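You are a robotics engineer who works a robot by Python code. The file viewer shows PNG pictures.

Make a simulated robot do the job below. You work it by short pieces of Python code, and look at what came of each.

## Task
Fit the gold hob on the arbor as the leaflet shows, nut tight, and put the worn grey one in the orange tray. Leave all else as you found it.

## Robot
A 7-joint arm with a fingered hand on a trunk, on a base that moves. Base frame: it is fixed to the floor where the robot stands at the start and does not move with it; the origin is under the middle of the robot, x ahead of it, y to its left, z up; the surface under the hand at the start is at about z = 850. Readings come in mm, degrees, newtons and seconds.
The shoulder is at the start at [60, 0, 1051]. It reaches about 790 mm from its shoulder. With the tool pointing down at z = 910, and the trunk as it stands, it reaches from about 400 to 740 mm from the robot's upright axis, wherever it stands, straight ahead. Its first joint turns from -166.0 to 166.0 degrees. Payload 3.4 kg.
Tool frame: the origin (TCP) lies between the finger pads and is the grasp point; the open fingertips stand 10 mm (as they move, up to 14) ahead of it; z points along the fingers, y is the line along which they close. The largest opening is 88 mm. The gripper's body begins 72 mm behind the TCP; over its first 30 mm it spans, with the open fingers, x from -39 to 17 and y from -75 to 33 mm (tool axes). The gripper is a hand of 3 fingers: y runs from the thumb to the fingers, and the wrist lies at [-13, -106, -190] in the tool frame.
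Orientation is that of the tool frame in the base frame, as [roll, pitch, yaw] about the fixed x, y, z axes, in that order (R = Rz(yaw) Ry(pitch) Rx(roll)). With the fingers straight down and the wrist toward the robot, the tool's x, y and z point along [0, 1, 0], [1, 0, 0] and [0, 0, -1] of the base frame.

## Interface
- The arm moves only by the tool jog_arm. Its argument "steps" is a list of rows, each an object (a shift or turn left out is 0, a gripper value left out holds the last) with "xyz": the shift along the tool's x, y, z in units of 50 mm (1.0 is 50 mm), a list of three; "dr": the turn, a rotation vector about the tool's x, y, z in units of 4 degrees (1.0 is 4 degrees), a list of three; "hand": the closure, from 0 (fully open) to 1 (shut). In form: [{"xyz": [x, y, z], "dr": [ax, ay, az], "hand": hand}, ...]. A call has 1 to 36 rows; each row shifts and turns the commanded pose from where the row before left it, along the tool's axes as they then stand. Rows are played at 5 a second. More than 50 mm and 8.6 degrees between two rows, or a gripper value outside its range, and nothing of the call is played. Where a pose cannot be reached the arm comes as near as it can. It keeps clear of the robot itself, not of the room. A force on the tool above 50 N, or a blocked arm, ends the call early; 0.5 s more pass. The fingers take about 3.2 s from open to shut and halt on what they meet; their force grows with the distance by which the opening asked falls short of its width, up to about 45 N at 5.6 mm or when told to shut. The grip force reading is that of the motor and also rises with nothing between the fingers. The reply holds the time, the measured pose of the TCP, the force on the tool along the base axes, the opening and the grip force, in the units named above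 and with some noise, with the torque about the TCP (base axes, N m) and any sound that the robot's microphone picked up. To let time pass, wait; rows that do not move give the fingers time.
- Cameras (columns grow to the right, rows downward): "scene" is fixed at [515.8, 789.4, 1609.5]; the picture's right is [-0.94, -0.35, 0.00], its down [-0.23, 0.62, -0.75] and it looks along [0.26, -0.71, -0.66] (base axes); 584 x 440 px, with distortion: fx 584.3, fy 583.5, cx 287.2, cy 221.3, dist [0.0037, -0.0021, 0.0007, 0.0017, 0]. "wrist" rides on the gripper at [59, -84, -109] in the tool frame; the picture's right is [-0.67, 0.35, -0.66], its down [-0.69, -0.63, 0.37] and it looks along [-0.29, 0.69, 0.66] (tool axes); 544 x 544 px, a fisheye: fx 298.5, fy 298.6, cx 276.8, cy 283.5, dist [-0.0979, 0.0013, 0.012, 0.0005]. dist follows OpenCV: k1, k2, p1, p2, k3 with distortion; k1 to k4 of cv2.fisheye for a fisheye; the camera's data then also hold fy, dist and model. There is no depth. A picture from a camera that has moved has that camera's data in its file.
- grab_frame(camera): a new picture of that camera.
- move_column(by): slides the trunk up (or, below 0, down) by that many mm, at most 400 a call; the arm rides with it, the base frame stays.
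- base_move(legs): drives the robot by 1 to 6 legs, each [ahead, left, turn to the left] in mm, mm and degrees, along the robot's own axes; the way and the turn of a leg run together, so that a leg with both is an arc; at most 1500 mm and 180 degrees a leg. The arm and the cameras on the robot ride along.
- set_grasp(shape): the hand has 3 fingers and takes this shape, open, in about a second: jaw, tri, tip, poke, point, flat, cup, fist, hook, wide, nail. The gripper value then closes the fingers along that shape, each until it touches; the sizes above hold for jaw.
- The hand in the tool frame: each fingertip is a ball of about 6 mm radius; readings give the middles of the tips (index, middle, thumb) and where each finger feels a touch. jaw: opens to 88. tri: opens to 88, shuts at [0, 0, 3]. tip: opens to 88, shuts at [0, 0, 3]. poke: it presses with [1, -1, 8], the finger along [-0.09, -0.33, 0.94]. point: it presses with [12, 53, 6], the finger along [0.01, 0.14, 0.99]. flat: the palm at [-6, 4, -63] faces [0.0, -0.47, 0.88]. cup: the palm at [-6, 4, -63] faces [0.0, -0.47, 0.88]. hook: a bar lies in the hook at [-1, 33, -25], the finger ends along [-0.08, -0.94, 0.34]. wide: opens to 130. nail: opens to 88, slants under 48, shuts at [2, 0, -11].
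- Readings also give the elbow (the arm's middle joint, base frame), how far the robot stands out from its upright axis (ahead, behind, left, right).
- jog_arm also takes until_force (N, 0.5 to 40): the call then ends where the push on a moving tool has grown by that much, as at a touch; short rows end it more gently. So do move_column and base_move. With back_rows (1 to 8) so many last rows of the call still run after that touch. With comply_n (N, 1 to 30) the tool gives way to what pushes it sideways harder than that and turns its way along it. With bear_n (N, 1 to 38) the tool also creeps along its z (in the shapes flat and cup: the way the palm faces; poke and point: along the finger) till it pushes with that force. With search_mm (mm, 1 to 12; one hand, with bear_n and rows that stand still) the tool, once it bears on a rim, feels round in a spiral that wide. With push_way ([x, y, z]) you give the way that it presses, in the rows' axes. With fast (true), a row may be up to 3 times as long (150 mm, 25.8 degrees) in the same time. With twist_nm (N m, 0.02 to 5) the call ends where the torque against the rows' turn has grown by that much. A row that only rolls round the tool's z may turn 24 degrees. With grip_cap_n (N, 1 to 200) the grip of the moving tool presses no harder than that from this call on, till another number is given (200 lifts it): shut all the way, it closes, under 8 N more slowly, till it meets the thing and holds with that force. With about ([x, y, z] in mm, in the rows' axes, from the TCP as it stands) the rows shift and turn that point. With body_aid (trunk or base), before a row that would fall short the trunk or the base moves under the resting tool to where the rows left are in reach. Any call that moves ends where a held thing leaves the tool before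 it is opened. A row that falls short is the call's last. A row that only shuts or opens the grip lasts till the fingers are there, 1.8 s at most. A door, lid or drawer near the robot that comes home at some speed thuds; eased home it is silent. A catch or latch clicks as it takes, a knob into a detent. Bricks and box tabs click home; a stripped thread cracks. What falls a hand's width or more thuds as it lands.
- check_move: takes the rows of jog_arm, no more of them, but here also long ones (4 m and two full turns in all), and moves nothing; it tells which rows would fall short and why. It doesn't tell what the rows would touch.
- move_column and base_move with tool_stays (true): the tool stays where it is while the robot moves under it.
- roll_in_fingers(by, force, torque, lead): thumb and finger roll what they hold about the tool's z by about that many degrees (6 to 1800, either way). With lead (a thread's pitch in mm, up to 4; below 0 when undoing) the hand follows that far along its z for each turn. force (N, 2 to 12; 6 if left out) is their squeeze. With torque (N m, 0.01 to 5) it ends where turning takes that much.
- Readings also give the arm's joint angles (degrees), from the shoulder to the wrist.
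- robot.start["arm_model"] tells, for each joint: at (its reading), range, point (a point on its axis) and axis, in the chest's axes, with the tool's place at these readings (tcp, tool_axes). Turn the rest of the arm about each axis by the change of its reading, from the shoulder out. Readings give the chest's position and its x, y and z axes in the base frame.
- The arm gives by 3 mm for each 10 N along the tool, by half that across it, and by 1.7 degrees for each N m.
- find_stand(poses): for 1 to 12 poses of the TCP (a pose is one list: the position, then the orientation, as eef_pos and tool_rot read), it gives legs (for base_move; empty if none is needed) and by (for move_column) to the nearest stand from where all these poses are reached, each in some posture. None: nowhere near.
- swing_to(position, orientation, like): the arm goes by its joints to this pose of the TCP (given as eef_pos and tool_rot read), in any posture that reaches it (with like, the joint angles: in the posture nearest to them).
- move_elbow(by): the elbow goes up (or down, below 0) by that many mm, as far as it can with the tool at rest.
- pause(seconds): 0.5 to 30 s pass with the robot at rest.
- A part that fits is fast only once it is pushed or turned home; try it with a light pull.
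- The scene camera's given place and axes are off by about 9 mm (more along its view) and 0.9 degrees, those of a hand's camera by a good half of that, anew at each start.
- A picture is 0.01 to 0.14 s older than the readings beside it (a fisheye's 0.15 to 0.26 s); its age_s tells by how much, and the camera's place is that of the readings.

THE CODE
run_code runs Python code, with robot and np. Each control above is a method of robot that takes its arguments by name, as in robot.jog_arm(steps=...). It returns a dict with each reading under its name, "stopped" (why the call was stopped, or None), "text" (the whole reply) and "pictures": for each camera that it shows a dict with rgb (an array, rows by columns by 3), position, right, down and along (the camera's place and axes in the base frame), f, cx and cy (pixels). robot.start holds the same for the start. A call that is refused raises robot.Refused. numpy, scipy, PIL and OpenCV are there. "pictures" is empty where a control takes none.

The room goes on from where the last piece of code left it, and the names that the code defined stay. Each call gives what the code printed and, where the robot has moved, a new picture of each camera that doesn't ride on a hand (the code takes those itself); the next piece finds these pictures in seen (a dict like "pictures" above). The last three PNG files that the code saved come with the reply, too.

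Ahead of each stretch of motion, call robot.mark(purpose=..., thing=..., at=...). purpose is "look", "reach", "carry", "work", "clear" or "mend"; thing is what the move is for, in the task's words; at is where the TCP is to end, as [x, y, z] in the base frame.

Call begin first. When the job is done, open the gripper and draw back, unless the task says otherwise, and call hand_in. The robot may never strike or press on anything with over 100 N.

Request:
begin()

```text
The code runs in /workdir/runs/start0.
time: 0.0
eef_pos: [460.2, -68.3, 1160.6]
tool_rot: [180.0, 0.0, 90.0]
ft_force: [-0.1, -0.6, 0.8]
ft_torque: [0.01, -0.02, 0.01]
grip_width: 87.2
finger_force: 0.0
shape: jaw
fingertips: [[5.0, 49.3, 2.3], [-9.0, 50.1, 2.8], [0.1, -49.9, 0.8]]
joint angles: [10.8, -8.6, -4.1, 98.2, 10.3, 54.8, -18.3]
elbow: [52.2, -2.2, 1313.0]
trunk travel left (down, up): [-524.0, 66.0]
robot x, y, heading: [-1.3, 3.1, -0.1]
stands out: [524.0, 245.0, 240.0, 237.0]
chest position: [-1.1, -0.4, 1050.3]
chest axes: [[1.0, 0.0, 0.0005], [0.0, 1.0, -0.0004], [-0.0005, 0.0004, 1.0]]
at 0 s; pictures: scene
```

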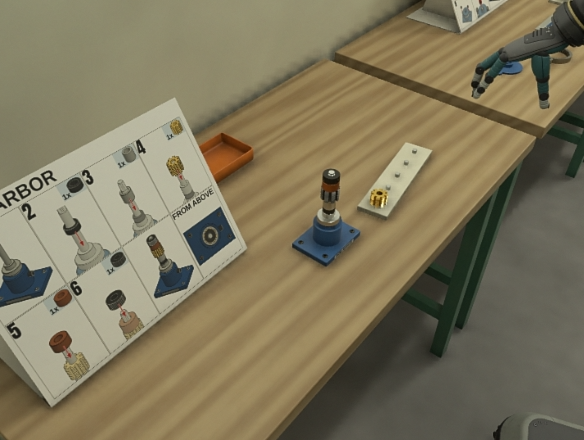

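```python
from PIL import Image
import cv2, json
print(robot.start.keys())
print(robot.start['text'])
print(robot.start['arm_model'])
r=robot.grab_frame(camera='scene'); S0=r['pictures']['scene']
print({k:v for k,v in S0.items() if k!='rgb'})
r=robot.grab_frame(camera='wrist'); W0=r['pictures']['wrist']
print({k:v for k,v in W0.items() if k!='rgb'})
def crop(p,box,s,name):
    a=p['rgb'] if isinstance(p,dict) else p
    im=Image.fromarray(np.clip(a,0,255).astype(np.uint8)).crop(box)
    im=im.resize((int(im.width*s),int(im.height*s)),Image.BICUBIC); im.save(name)
def avg(cam,n=8):
    ps=[robot.grab_frame(camera=cam)['pictures'][cam] for i in range(n)]
    p=dict(ps[-1]); p['rgb']=np.mean([q['rgb'].astype(float) for q in ps],0)
    return p
S0=avg('scene',12)
crop(S0,(0,90,260,410),4,'a.png')
crop(S0,(280,130,440,280),7,'b.png')
crop(W0,(0,0,544,544),2,'c.png')
```

```text
dict_keys(['stopped', 'text', 'time', 'eef_pos', 'tool_rot', 'ft_force', 'ft_torque', 'grip_width', 'finger_force', 'shape', 'fingertips', 'joint angles', 'elbow', 'trunk travel left (down, up)', 'robot x, y, heading', 'stands out', 'chest position', 'chest axes', 'pictures', 'arm_model'])
time: 0.0
eef_pos: [460.2, -68.3, 1160.6]
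tool_rot: [180.0, 0.0, 90.0]
ft_force: [-0.1, -0.6, 0.8]
ft_torque: [0.01, -0.02, 0.01]
grip_width: 87.2
finger_force: 0.0
shape: jaw
fingertips: [[5.0, 49.3, 2.3], [-9.0, 50.1, 2.8], [0.1, -49.9, 0.8]]
joint angles: [10.8, -8.6, -4.1, 98.2, 10.3, 54.8, -18.3]
elbow: [52.2, -2.2, 1313.0]
trunk travel left (down, up): [-524.0, 66.0]
robot x, y, heading: [-1.3, 3.1, -0.1]
stands out: [524.0, 245.0, 240.0, 237.0]
chest position: [-1.1, -0.4, 1050.3]
chest axes: [[1.0, 0.0, 0.0005], [0.0, 1.0, -0.0004], [-0.0005, 0.0004, 1.0]]
{'at': [10.78, -8.56, -4.1, 98.18, 10.26, 54.79, -18.27], 'range': [[-164.0, 164.0], [-84.0, 118.0], [-147.0, 147.0], [2.0, 147.0], [-164.0, 164.0], [-115.0, 115.0], [-172.0, 172.0]], 'point': [[60.5, -0.4, -153.2], [60.6, -0.5, 0.3], [49.2, 1.7, 77.6], [55.3, -2.0, 262.9], [151.1, -27.8, 297.7], [355.3, -81.9, 298.9], [397.4, -81.9, 243.0]], 'axis': [[-0.0005, 0.0004, -1.0], [0.187, 0.9824, 0.0003], [-0.1457, 0.0274, 0.9889], [0.2561, 0.9666, 0.0109], [0.9666, -0.2561, 0.0057], [0.2505, 0.9495, 0.1889], [0.6013, 0.0004, -0.799]], 'slides': [False, False, False, False, False, False, False], 'tcp': [461.1, -69.1, 109.0], 'tool_axes': [[0.0, 1.0, 0.0005], [1.0, 0.0, -0.0006], [-0.0006, 0.0005, -1.0]]}
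{'position': array([ 515.8,  789.4, 1609.5]), 'right': array([-0.9382, -0.346 ,  0.    ]), 'down': array([-0.228 ,  0.6182, -0.7522]), 'along': array([ 0.2603, -0.7057, -0.6589]), 'f': 584.3, 'cx': 287.2, 'cy': 221.3, 'fy': 583.5, 'dist': array([ 0.0037, -0.0021,  0.0007,  0.0017,  0.    ]), 'model': 'radial', 'age_s': 0.028}
{'position': array([ 376.9,   -8.4, 1268.7]), 'right': array([ 0.3484, -0.6685,  0.6571]), 'down': array([-0.6283, -0.6868, -0.3655]), 'along': array([ 0.6956, -0.2855, -0.6592]), 'f': 298.5, 'cx': 276.8, 'cy': 283.5, 'fy': 298.6, 'dist': array([-0.0979,  0.0013,  0.012 ,  0.0005]), 'model': 'fisheye', 'age_s': 0.177}
at 0 s; pictures: a.png, b.png, c.png
```

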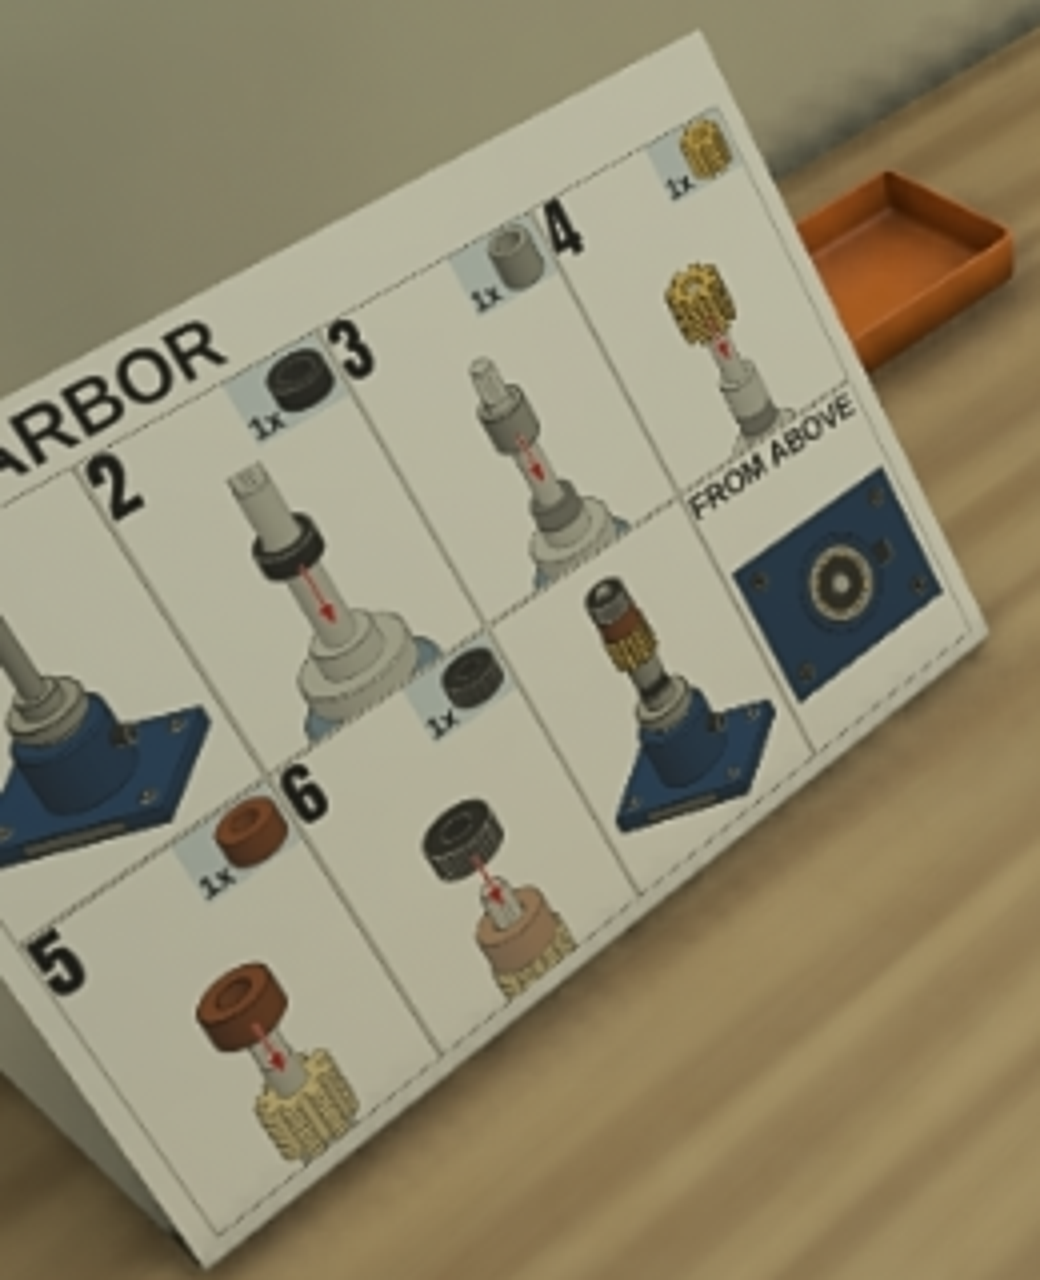

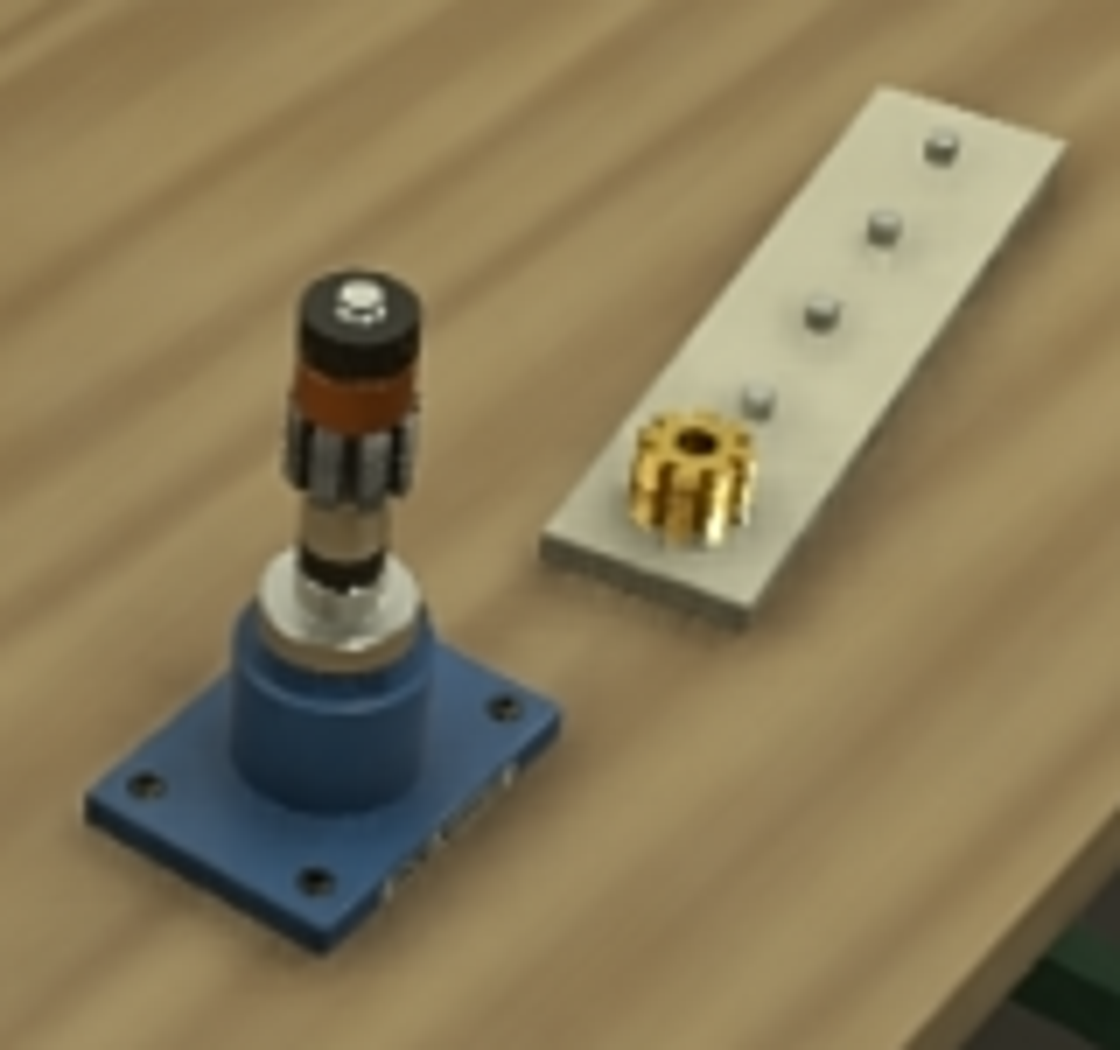

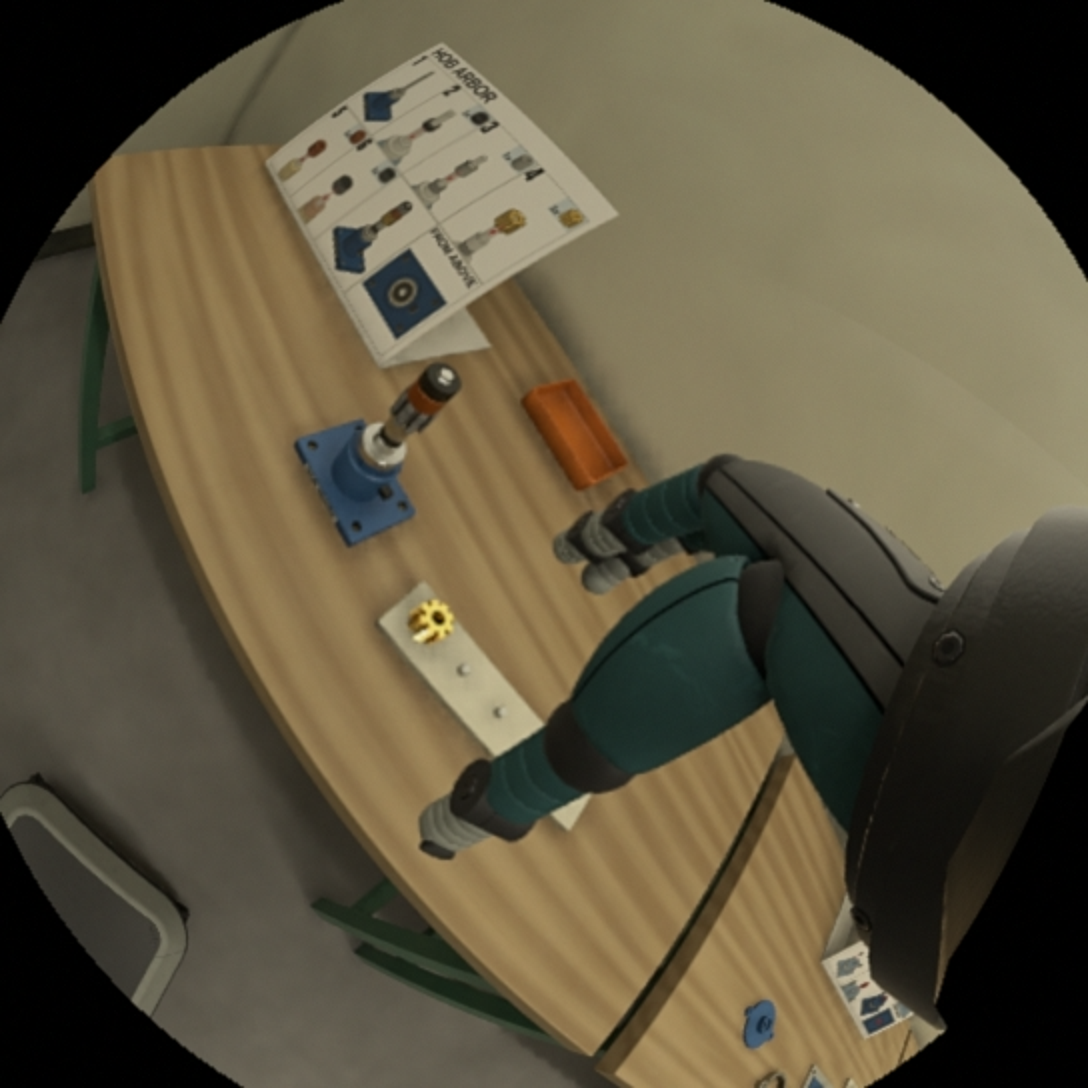

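```python
W0=avg('wrist',12)
crop(W0,(135,170,255,290),9,'a.png')
crop(W0,(180,280,310,420),8,'b.png')
crop(W0,(125,15,315,195),6,'c.png')
```

```text
at 0 s; pictures: a.png, b.png, c.png
```

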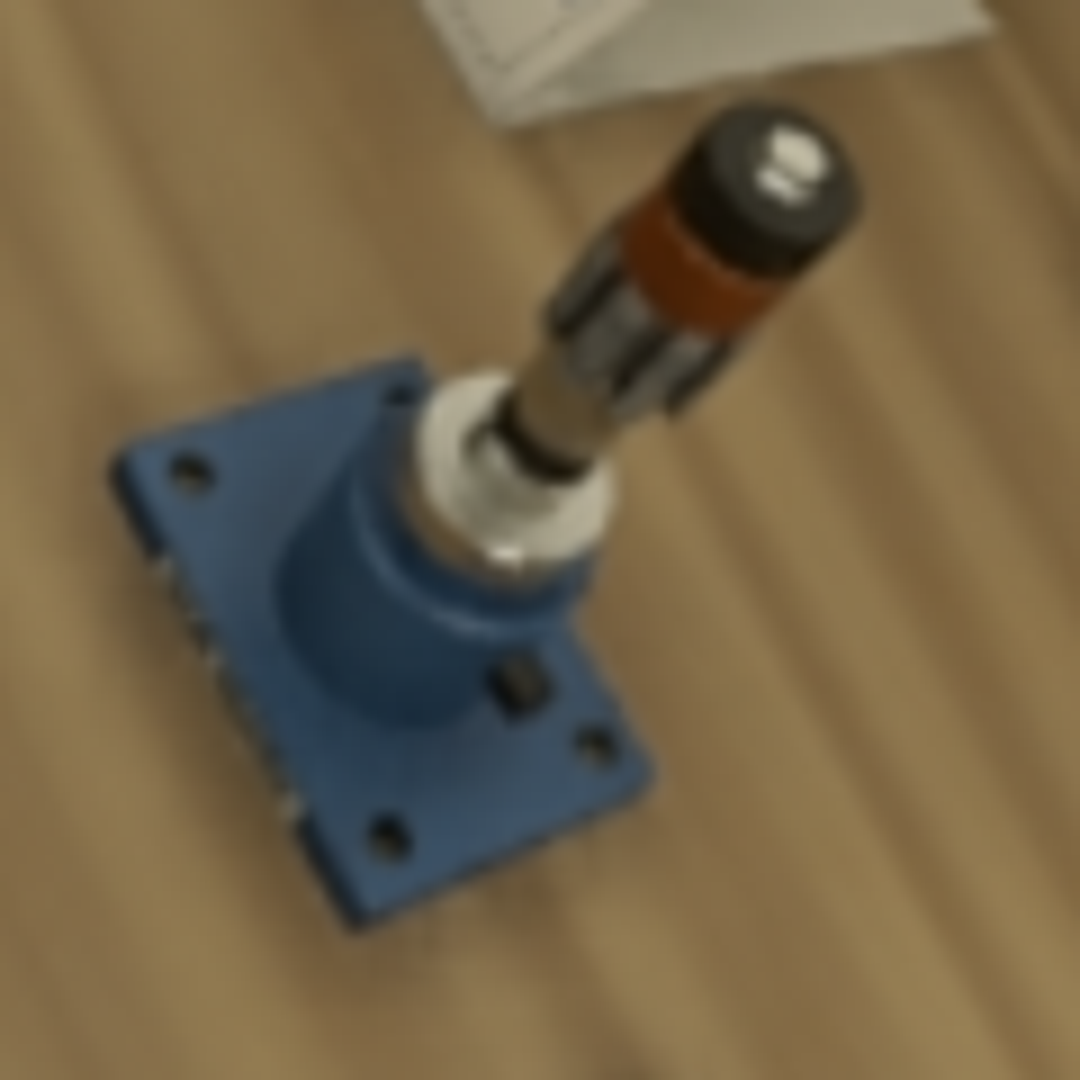

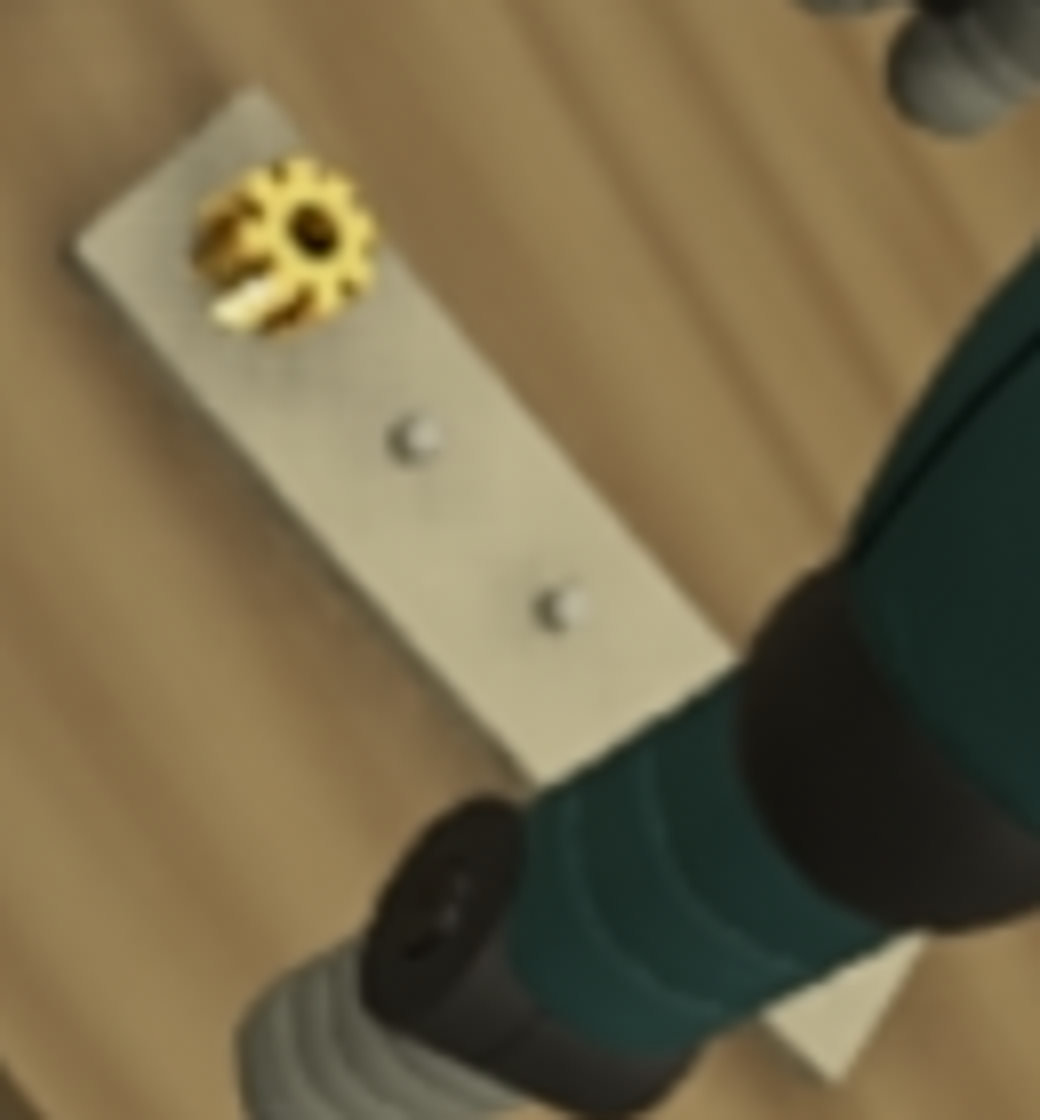

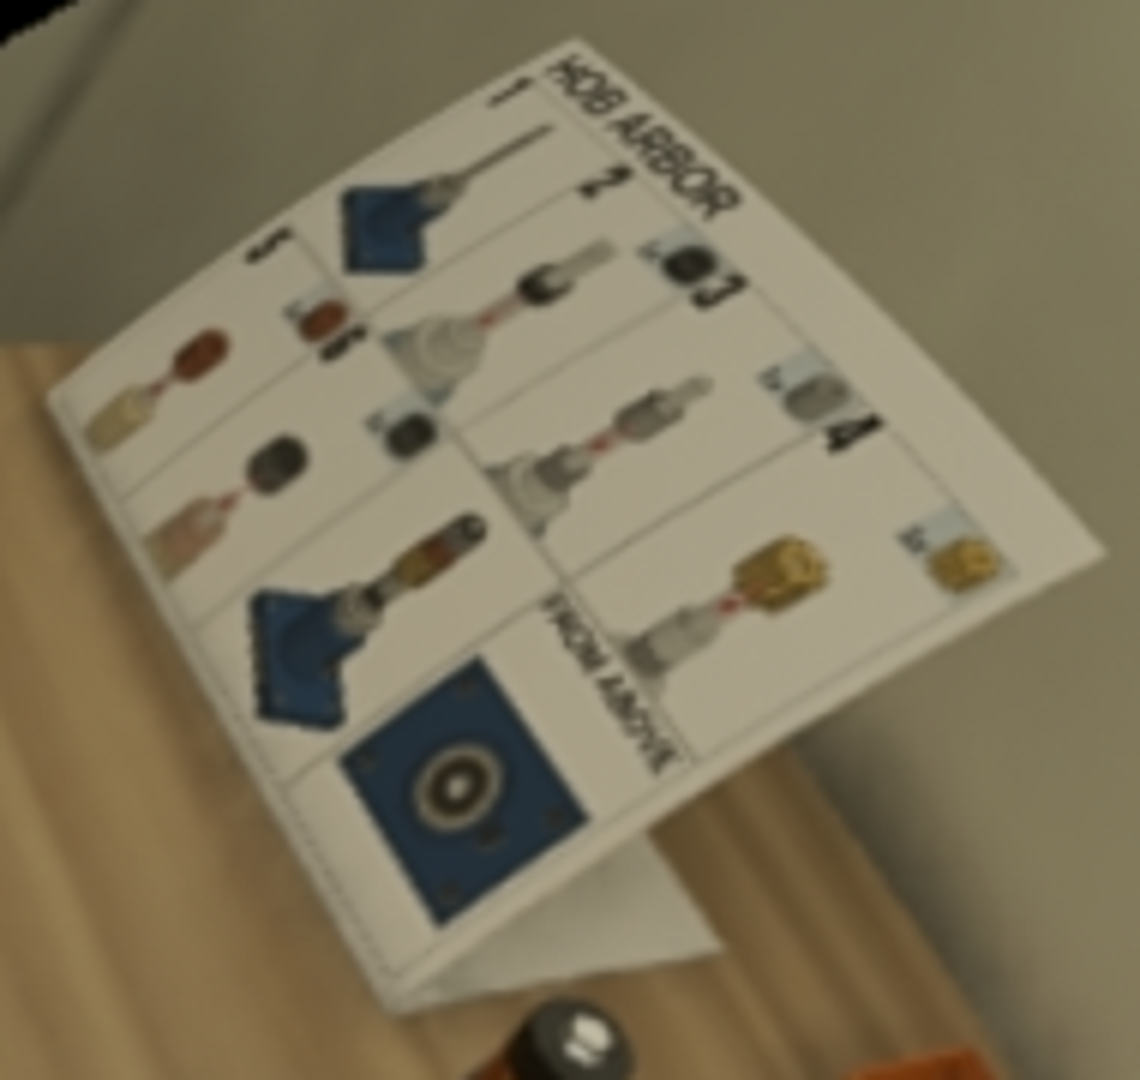

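```python
from scipy.spatial.transform import Rotation as Rot
from scipy.optimize import least_squares
np.set_printoptions(precision=2,suppress=True,linewidth=150)
def Kmat(p): return np.array([[p['f'],0,p['cx']],[0,p['fy'],p['cy']],[0,0,1.]])
def camR(p):
    M=np.array([p['right'],p['down'],p['along']]).T
    u,s,vt=np.linalg.svd(M); return u@vt
def ray(p,uv):
    a=np.array(uv,float).reshape(1,1,2)
    if p['model']=='fisheye': n=cv2.fisheye.undistortPoints(a,Kmat(p),np.array(p['dist'],float))
    else: n=cv2.undistortPoints(a,Kmat(p),np.array(p['dist'],float))
    d=camR(p)@np.r_[n.ravel(),1]; return d/np.linalg.norm(d)
def proj(p,X):
    X=np.atleast_2d(X).astype(float); c=(X-p['position'])@camR(p)
    if p['model']=='fisheye':
        r=np.hypot(c[:,0],c[:,1])+1e-12; th=np.arctan2(r,c[:,2]); k=p['dist']
        td=th*(1+k[0]*th**2+k[1]*th**4+k[2]*th**6+k[3]*th**8)
        return np.c_[p['f']*td*c[:,0]/r+p['cx'],p['fy']*td*c[:,1]/r+p['cy']]
    return cv2.projectPoints(c,np.zeros(3),np.zeros(3),Kmat(p),np.array(p['dist'],float))[0].reshape(-1,2)
def onz(p,uv,z):
    d=ray(p,uv); return p['position']+d*(z-p['position'][2])/d[2]
def tri(obs):
    A=np.zeros((3,3));b=np.zeros(3)
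    for p,uv in obs:
        d=ray(p,uv);M=np.eye(3)-np.outer(d,d);A+=M;b+=M@p['position']
    X=np.linalg.solve(A,b)
    return X,[np.linalg.norm(np.cross(X-p['position'],ray(p,uv))) for p,uv in obs]
def cp(o,s): return lambda u,v:(o[0]+u/s-.5,o[1]+v/s-.5)
sb=cp((280,130),7); wa=cp((135,170),9); wb=cp((180,280),8); sa=cp((0,90),4); wc=cp((125,15),6); wf=cp((0,0),2)
pts={'top':(sb(361,294),wa(797,150)),
'h1':(sb(146,785),wa(401,396)),'h2':(sb(316,880),wa(190,472)),'h3':(sb(504,706),wa(390,838)),
'gold':(sb(697,441),wb(314,231)),'p1':(sb(759,394),wb(423,436)),'p2':(sb(822,307),wb(567,604)),
'bc1':(sb(541,535),wb(256,86)),'bc2':(sb(750,608),wb(76,246)),'bc3':(sb(1068,144),wb(836,1084)),
'leafTR':(sa(699,30),wc(1106,551)),'leafBR':(sa(989,632),wc(396,1015)),'leafBL':(sa(206,1270),wc(47,400))}
for k,(a,b) in pts.items():
    print(k,*tri([(S0,a),(W0,b)]))
for uv in [(525,398),(575,378),(627,462),(583,488)]: print(onz(W0,wf(*uv),875))
for uv in [(888,172),(1012,230)]: print(onz(S0,sa(*uv),875))
```

```text
top [ 716.38   19.84 1016.27] [np.float64(9.792656791329623), np.float64(9.79265679132951)]
h1 [756.4   50.93 868.5 ] [np.float64(10.310535739160938), np.float64(10.310535739160823)]
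h2 [703.89  67.43 867.37] [np.float64(10.254994327448802), np.float64(10.25499432744857)]
h3 [676.62 -12.54 868.41] [np.float64(10.02661061539634), np.float64(10.026610615396326)]
gold [ 650.41 -110.11  893.32] [np.float64(9.977936401801074), np.float64(9.977936401801253)]
p1 [ 641.99 -158.09  877.33] [np.float64(9.950667248113133), np.float64(9.950667248113259)]
p2 [ 633.96 -205.47  877.45] [np.float64(10.063315602937458), np.float64(10.063315602937447)]
bc1 [687.15 -88.32 865.52] [np.float64(10.029964976486767), np.float64(10.029964976486513)]
bc2 [624.54 -77.07 867.59] [np.float64(9.257245259459099), np.float64(9.257245259459449)]
bc3 [ 580.93 -323.32  873.12] [np.float64(9.734084600906668), np.float64(9.734084600906499)]
leafTR [ 987.89   47.46 1117.27] [np.float64(10.786572530867412), np.float64(10.786572530867078)]
leafBR [848.18  89.14 857.34] [np.float64(10.08501777399016), np.float64(10.085017773990314)]
leafBL [982.12 484.94 852.77] [np.float64(10.76232286256365), np.float64(10.762322862563405)]
[957.83 -40.84 875.  ]
[1079.6   -70.18  875.  ]
[1032.81 -196.    875.  ]
[ 919.64 -161.42  875.  ]
[1056.33 -237.3   875.  ]
[ 965.95 -207.06  875.  ]
at 0 s; pictures: none, as the robot has not moved
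```

```python
for uv in [(95,200),(130,400),(200,580),(300,760),(390,870),(500,980),(597,1058)]: print('edge',onz(W0,wf(*uv),850))
for uv in [(270,438),(400,287),(536,137),(332,60)]: print('edgeS',onz(S0,uv,850))
for uv in [(438,355),(460,328)]: print('legS',onz(S0,uv,0))
for uv in [(88,490),(316,905)]: print('legW',onz(W0,wf(*uv),0))
for z in (200,300,400):
    print(z,onz(W0,wf(30,785),z),onz(W0,wf(185,925),z),onz(S0,(497,425),z))
print(robot.find_stand(poses=[[716,20,1005,180,0,90],[716,20,1060,180,0,90],[716,20,960,180,0,90],[650,-110,880,180,0,90],[634,-205,875,180,0,90],[980,-115,880,180,0,90]]))
crop(S0,(440,0,584,130),8,'a.png')
crop(W0,(190,220,400,450),5,'b.png')
crop(S0,(0,0,584,440),2,'c.png')
```

```text
edge [699.42 523.45 850.  ]
edge [591.67 222.04 850.  ]
edge [537.08  55.02 850.  ]
edge [486.85 -87.83 850.  ]
edge [ 456.77 -191.76  850.  ]
edge [ 413.88 -331.03  850.  ]
edge [ 363.38 -490.86  850.  ]
edgeS [680.61 411.94 850.  ]
edgeS [570.74  71.36 850.  ]
edgeS [ 370.59 -510.47  850.  ]
edgeS [ 939.41 -731.57  850.  ]
legS [ 451.08 -476.31    0.  ]
legS [ 398.3  -615.61    0.  ]
legW [782.52 556.04   0.  ]
legW [ 436.79 -450.89    0.  ]
200 [228.38 170.34 200.  ] [ 228.01 -191.55  200.  ] [ 278.96 -151.08  200.  ]
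300 [242.28 153.62 300.  ] [ 241.94 -174.41  300.  ] [295.77 -84.35 300.  ]
400 [256.17 136.89 400.  ] [ 255.87 -157.27  400.  ] [312.57 -17.63 400.  ]
{'stopped': None, 'text': 'legs: [[525.0, 150.0, 0.0]]\nby: -100.0', 'legs': [[525.0, 150.0, 0.0]], 'by': -100.0, 'pictures': {}}
at 0 s; pictures: scene, a.png, b.png, c.png
```

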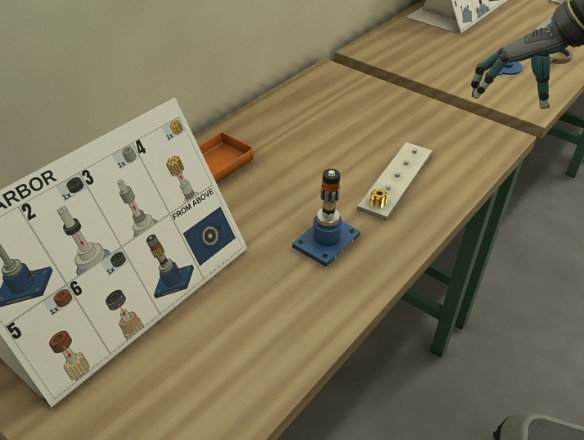

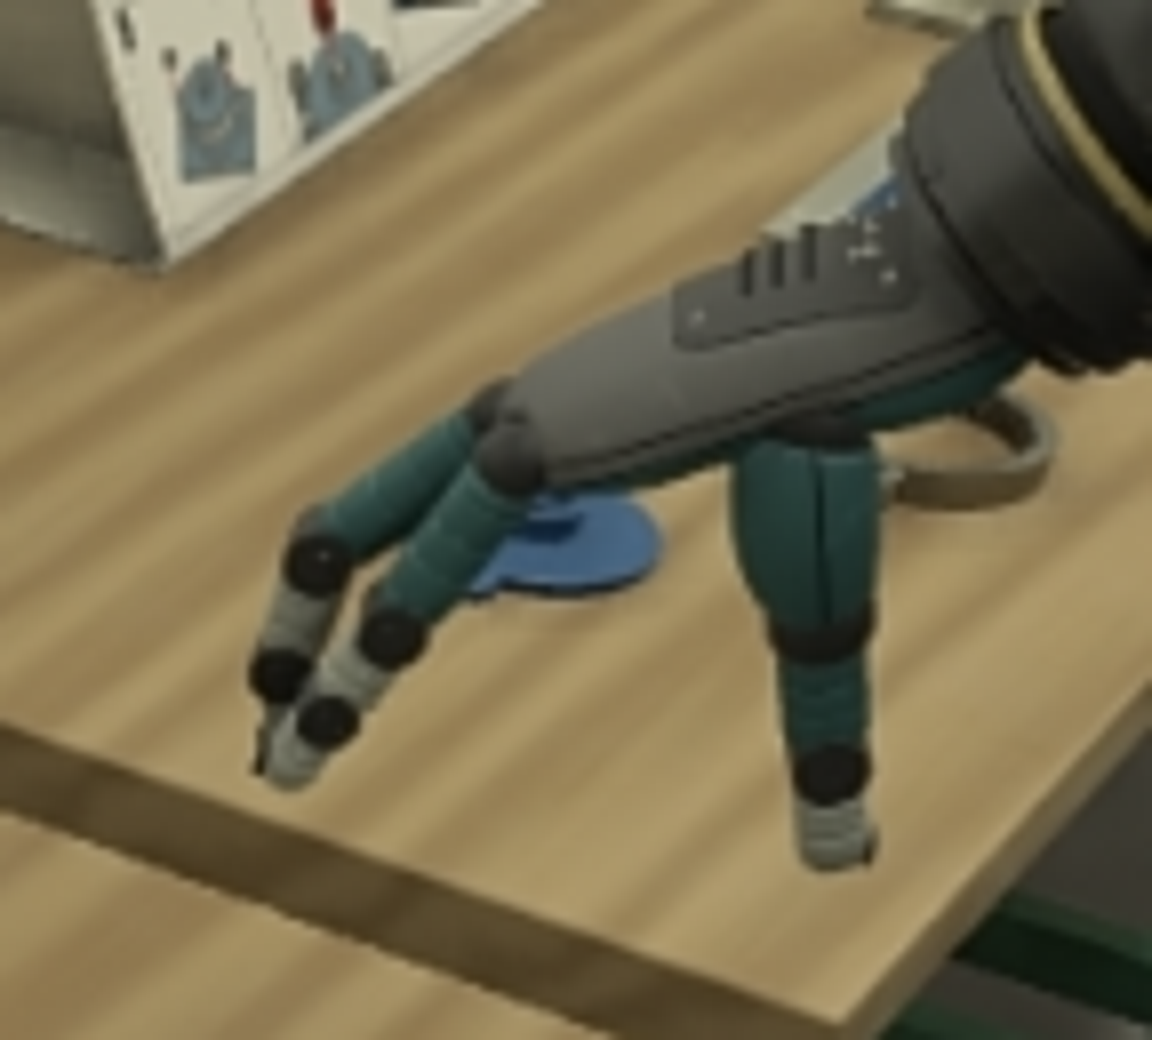

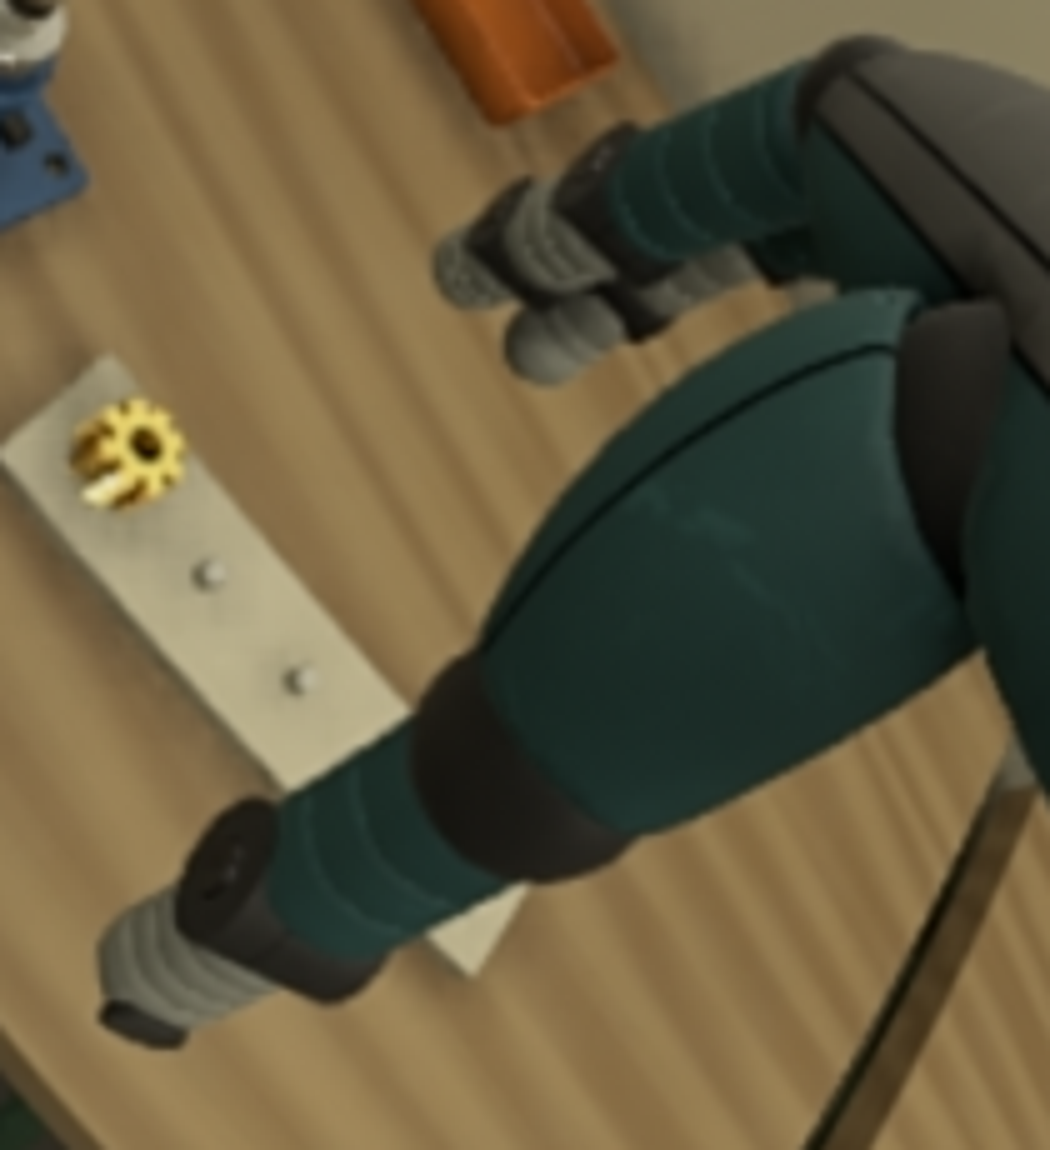

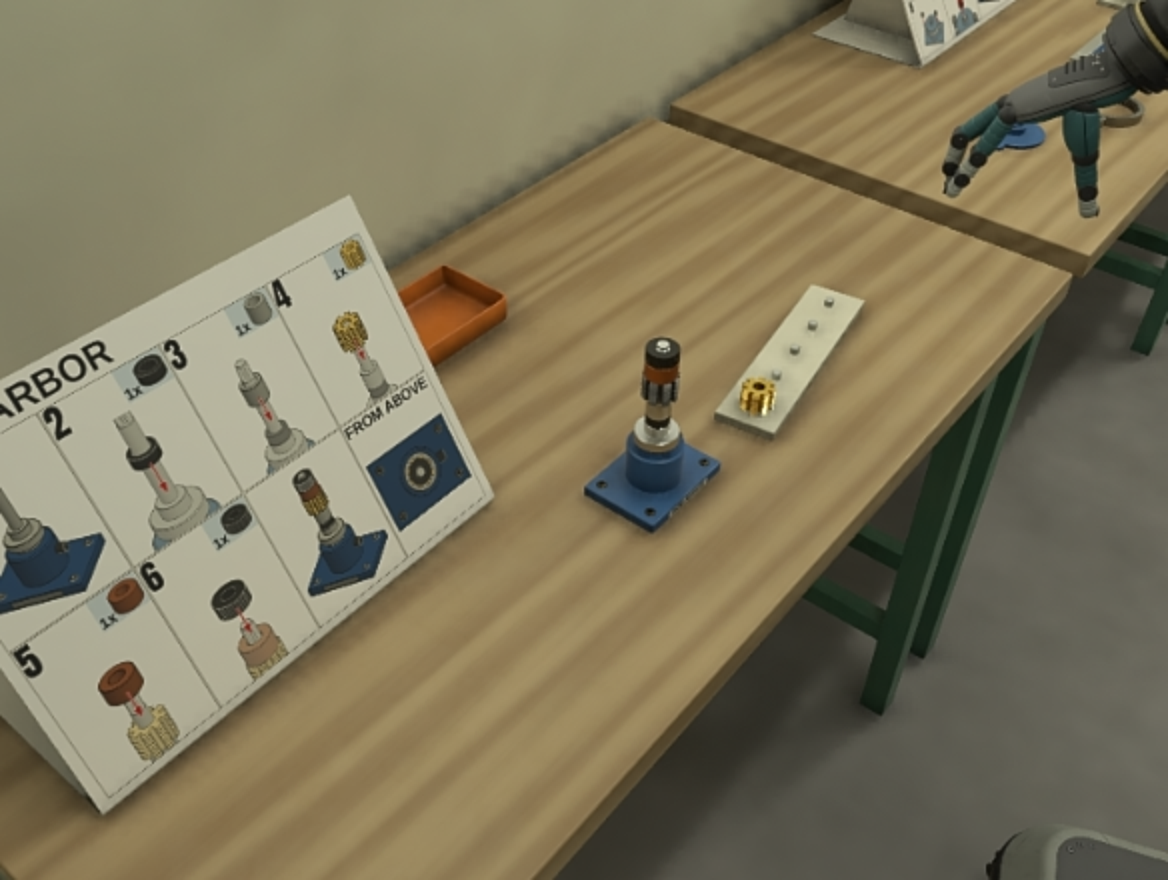

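```python
AM=robot.start['arm_model']; q0=np.array(AM['at']); RNG=np.array(AM['range'])
def fk(q):
    R=np.eye(3); t=np.zeros(3); P=[]
    for i in range(7):
        a=np.array(AM['axis'][i]); a/=np.linalg.norm(a); p=np.array(AM['point'][i])
        P.append(R@p+t)
        Ri=Rot.from_rotvec(a*np.radians(q[i]-q0[i])).as_matrix()
        t=R@(p-Ri@p)+t; R=R@Ri
    return R@np.array(AM['tcp'])+t, R@np.array(AM['tool_axes']).T, np.array(P)
def Rrpy(r): return Rot.from_euler('xyz',r,degrees=True).as_matrix()
def ik(p,R,qi=q0):
    def f(q):
        a,b,_=fk(q); return np.r_[a-p,Rot.from_matrix(b@R.T).as_rotvec()*300,0.005*(q-qi)]
    s=least_squares(f,qi,bounds=(RNG[:,0],RNG[:,1])); return s.x,np.linalg.norm(s.fun[:6])
h=np.radians(-18.5); nn=np.array([np.cos(h),np.sin(h),0]); tt=np.array([-np.sin(h),np.cos(h),0])
T={'nut':(712,22,1003),'hob':(712,22,965),'up':(712,22,1050),'gold':(646,-108,880),'p1':(638,-156,875),'p2':(630,-203,875),'tray':(985,-112,872)}
for n_,t_ in [(240,250),(260,250),(260,300),(280,320)]:
    b=n_*nn+t_*tt; print(n_,t_,b)
    for k,X in T.items():
        d=np.array(X)-b-[0,0,1050]; p=np.array([d@nn,d@tt,d[2]])
        q,e=ik(p,Rrpy([180,0,90])); print('  ',k,p,q.round(0),round(e,1))
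# fingertip projections
def tool(r): return np.array(r['eef_pos']),Rrpy(r['tool_rot'])
p,R=tool(robot.start); tips=p+np.array(robot.start['fingertips'])@R.T
print((proj(S0,tips)+.5-[440,0])*8); print((proj(W0,tips)+.5-[190,220])*5)
```

```text
240 250 [306.92 160.93   0.  ]
   nut [428.23  -3.22 -47.  ] [  9. -13.   5. 132.   8.  25. -10.] 0.0
   hob [428.23  -3.22 -85.  ] [  8.  -9.   4. 136.   9.  17. -12.] 0.0
   up [428.23  -3.22   0.  ] [  9. -17.   5. 126.   7.  34.  -8.] 0.0
   gold [ 406.89 -147.44 -170.  ] [  27.   10.   -7.  134.   80.   21. -107.] 0.0
   p1 [ 414.53 -195.5  -175.  ] [  38.   17.   -2.  126.   73.   24. -105.] 0.0
   p2 [ 421.86 -242.61 -175.  ] [ 49.  23.   5. 117.  62.  27. -99.] 0.0
   tray [ 729.64  -43.67 -178.  ] [  4.  70.  -4.  34.  10.  39. -10.] 0.0
260 250 [325.89 154.58   0.  ]
   nut [408.23  -3.22 -47.  ] [  9. -18.   5. 136.   9.  25. -11.] 0.0
   hob [408.23  -3.22 -85.  ] [  8. -14.   4. 140.  11.  17. -13.] 0.0
   up [408.23  -3.22   0.  ] [ 10. -22.   5. 130.   8.  35. -10.] 0.0
   gold [ 386.89 -147.44 -170.  ] [  26.    7.  -10.  138.   82.   22. -110.] 0.0
   p1 [ 394.53 -195.5  -175.  ] [  36.   14.   -7.  129.   76.   26. -109.] 0.0
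   p2 [ 401.86 -242.61 -175.  ] [  46.   20.   -1.  120.   67.   29. -104.] 0.0
   tray [ 709.64  -43.67 -178.  ] [  4.  61.  -3.  51.  11.  32. -13.] 0.0
260 300 [341.76 202.     0.  ]
   nut [408.23 -53.22 -47.  ] [  8. -16.  -7. 134.  16.  27. -26.] 0.0
   hob [408.23 -53.22 -85.  ] [  4. -12. -10. 138.  22.  19. -33.] 0.0
   up [408.23 -53.22   0.  ] [ 10. -20.  -5. 128.  12.  36. -22.] 0.0
   gold [ 386.89 -197.44 -170.  ] [  36.   13.   -8.  130.   74.   27. -109.] 0.0
   p1 [ 394.53 -245.5  -175.  ] [  46.   20.   -2.  121.   67.   30. -106.] 0.0
   p2 [ 401.86 -292.61 -175.  ] [ 56.  27.   4. 110.  57.  32. -99.] 0.0
   tray [ 709.64  -93.67 -178.  ] [ 11.  64.  -1.  45.  13.  35. -19.] 0.0
280 320 [367.07 214.62   0.  ]
   nut [388.23 -73.22 -47.  ] [  7. -20. -12. 137.  17.  28. -32.] 0.0
   hob [388.23 -73.22 -85.  ] [  3. -15. -17. 141.  23.  20. -40.] 0.0
   up [388.23 -73.22   0.  ] [ 10. -23.  -9. 131.  13.  37. -27.] 0.0
   gold [ 366.89 -217.44 -170.  ] [  39.   13.  -10.  130.   72.   31. -111.] 0.0
   p1 [ 374.53 -265.5  -175.  ] [  49.   20.   -4.  120.   66.   33. -108.] 0.0
   p2 [ 381.86 -312.61 -175.  ] [  58.   27.    2.  109.   57.   36. -102.] 0.0
   tray [ 689.64 -113.67 -178.  ] [ 14.  59.   1.  55.  14.  31. -24.] 0.0
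[[352.63 804.44]
 [355.75 772.02]
 [904.14 876.92]]
[[ 521.84  276.67]
 [ 593.82  352.35]
 [ 200.76 1027.97]]
at 0 s; pictures: none, as the robot has not moved
```

```python
V={}
def snap(name,n=8,scene=True):
    rs=[robot.grab_frame(camera='wrist') for i in range(n)]
    ps=[r['pictures']['wrist'] for r in rs]
    w=dict(ps[-1]); 
    for k in ['rgb','position','right','down','along']: w[k]=np.mean([np.array(q[k],float) for q in ps],0)
    d={'w':w,'r':rs[-1],'sd':np.std([q['position'] for q in ps],0)}
    if scene: d['s']=avg('scene',n)
    V[name]=d; return d
d=snap('v0'); print(d['r']['text'],d['sd'],d['w']['position']); V['v0']['last']=robot.start
robot.mark(purpose='reach',thing='nut on the arbor',at=[712,22,1003])
r=robot.move_column(by=-90); print(r['text'])
d=snap('v1'); d['last']=r
D=265*nn+270*tt; a=-h/2
v=np.array([[np.cos(a),-np.sin(a)],[np.sin(a),np.cos(a)]])@D[:2]/(np.sin(a)/a); print(D,v)
r=robot.base_move(legs=[[float(v[0]),float(v[1]),-18.5]]); print(r['text'])
d=snap('v2'); d['last']=r
crop(V['v1']['w'],(0,0,544,544),2,'a.png');crop(V['v2']['w'],(0,0,544,544),2,'b.png')
```

```text
taken [0. 0. 0.] [ 376.9   -8.4 1268.7]
time: 1.7
eef_pos: [459.4, -67.7, 1070.2]
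tool_rot: [180.0, 0.0, 90.0]
ft_force: [0.5, 0.0, 0.0]
ft_torque: [-0.03, -0.01, 0.02]
grip_width: 87.6
finger_force: 0.0
shape: jaw
fingertips: [[5.0, 49.3, 2.3], [-9.0, 50.1, 2.8], [0.1, -49.9, 0.8]]
joint angles: [11.7, -8.6, -3.3, 98.1, 10.4, 54.9, -18.4]
elbow: [54.7, 0.3, 1224.0]
trunk travel left (down, up): [-434.0, 156.0]
robot x, y, heading: [-1.3, 3.1, -0.1]
stands out: [524.0, 245.0, 240.0, 237.0]
chest position: [-0.9, -0.5, 960.4]
chest axes: [[1.0, 0.0, 0.0005], [0.0, 1.0, -0.0004], [-0.0005, 0.0004, 1.0]]
[336.98 171.96   0.  ] [306.28 224.87]
time: 4.2
eef_pos: [751.7, -39.5, 1070.9]
tool_rot: [179.9, -0.1, 71.5]
ft_force: [0.8, 0.0, 0.7]
ft_torque: [-0.01, -0.02, 0.0]
grip_width: 87.6
finger_force: 0.1
shape: jaw
fingertips: [[5.0, 49.3, 2.3], [-9.0, 50.1, 2.8], [0.1, -49.9, 0.8]]
joint angles: [11.7, -8.6, -3.3, 98.1, 10.4, 54.9, -18.3]
elbow: [388.8, 151.9, 1224.1]
trunk travel left (down, up): [-434.0, 156.0]
robot x, y, heading: [337.0, 172.9, -18.5]
stands out: [523.0, 276.0, 276.0, 278.0]
chest position: [336.9, 172.2, 960.9]
chest axes: [[0.9483, -0.3173, 0.0009], [0.3173, 0.9483, -0.0001], [-0.0008, 0.0004, 1.0]]
at 4 s; pictures: scene, a.png, b.png
```

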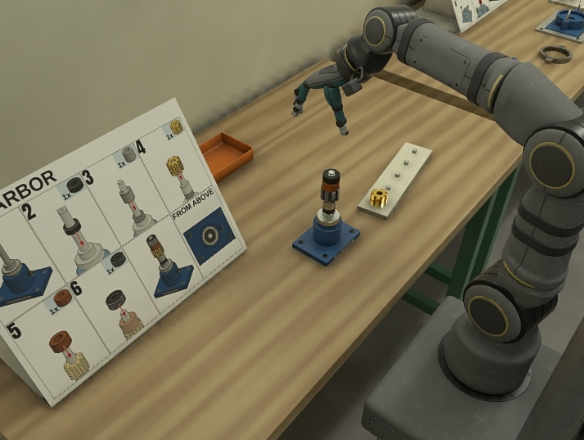

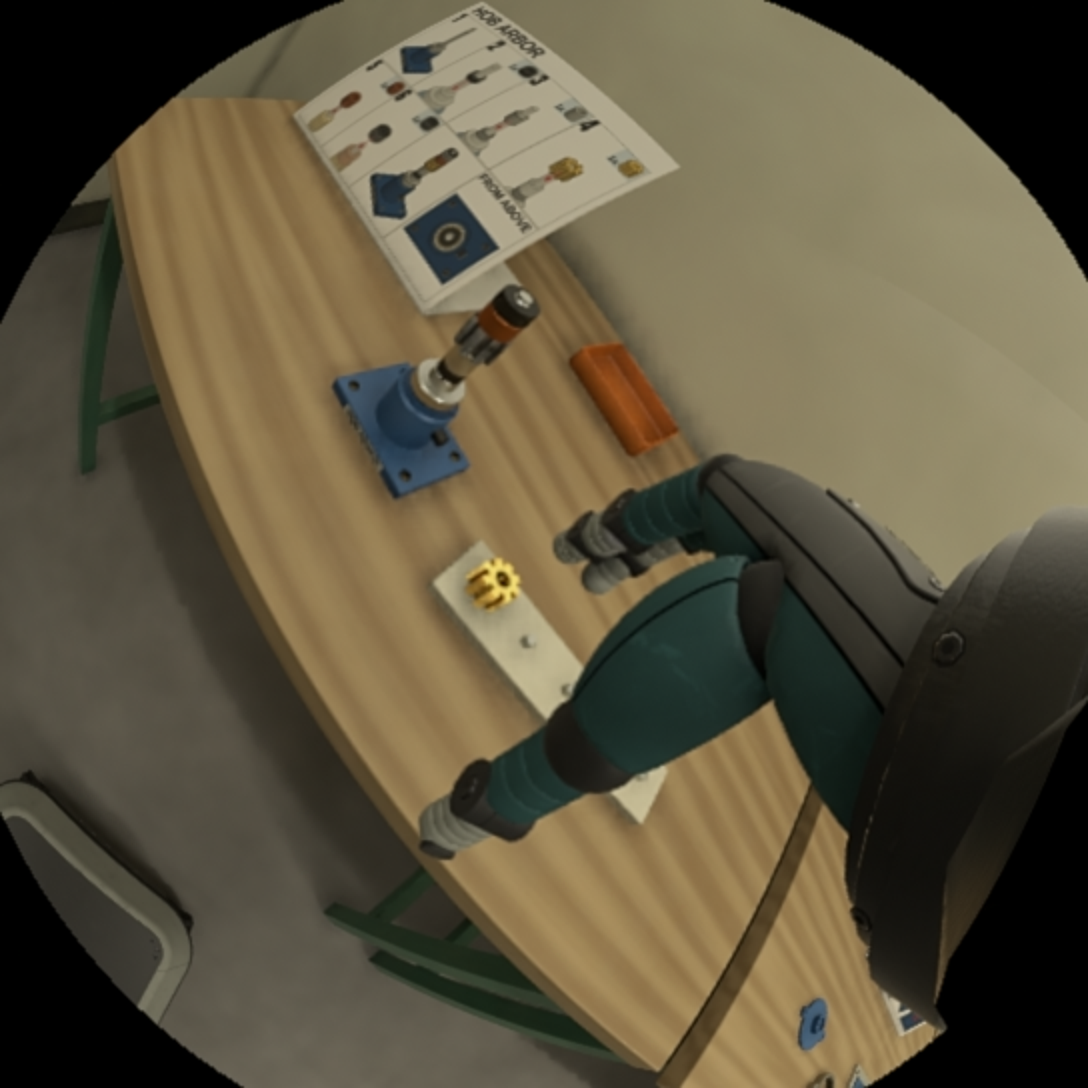

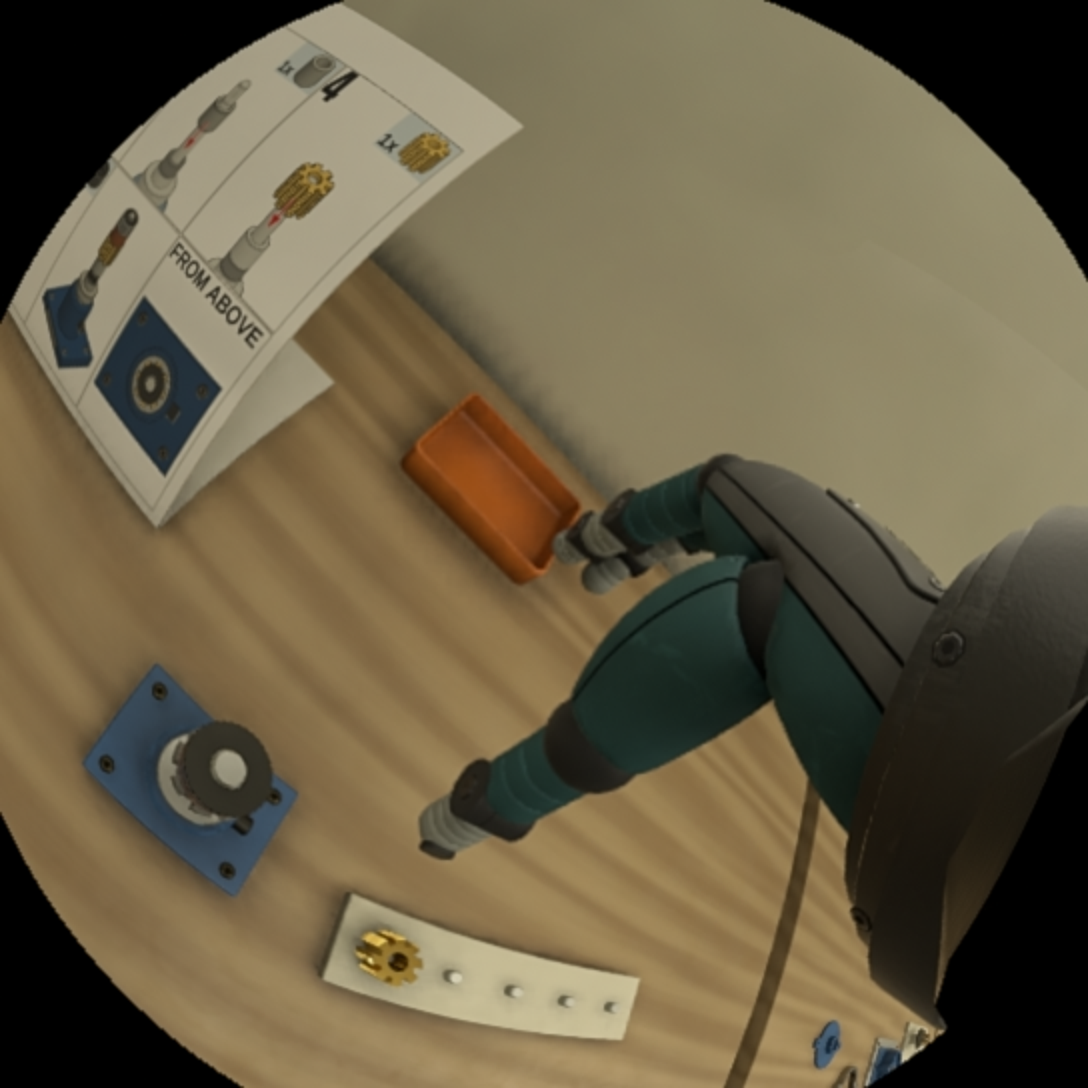

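```python
crop(V['v2']['w'],(35,325,160,455),8,'a.png');crop(V['v2']['w'],(150,435,330,530),7,'b.png');crop(V['v1']['w'],(155,135,305,335),6,'c.png')
```

```text
at 4 s; pictures: a.png, b.png, c.png
```

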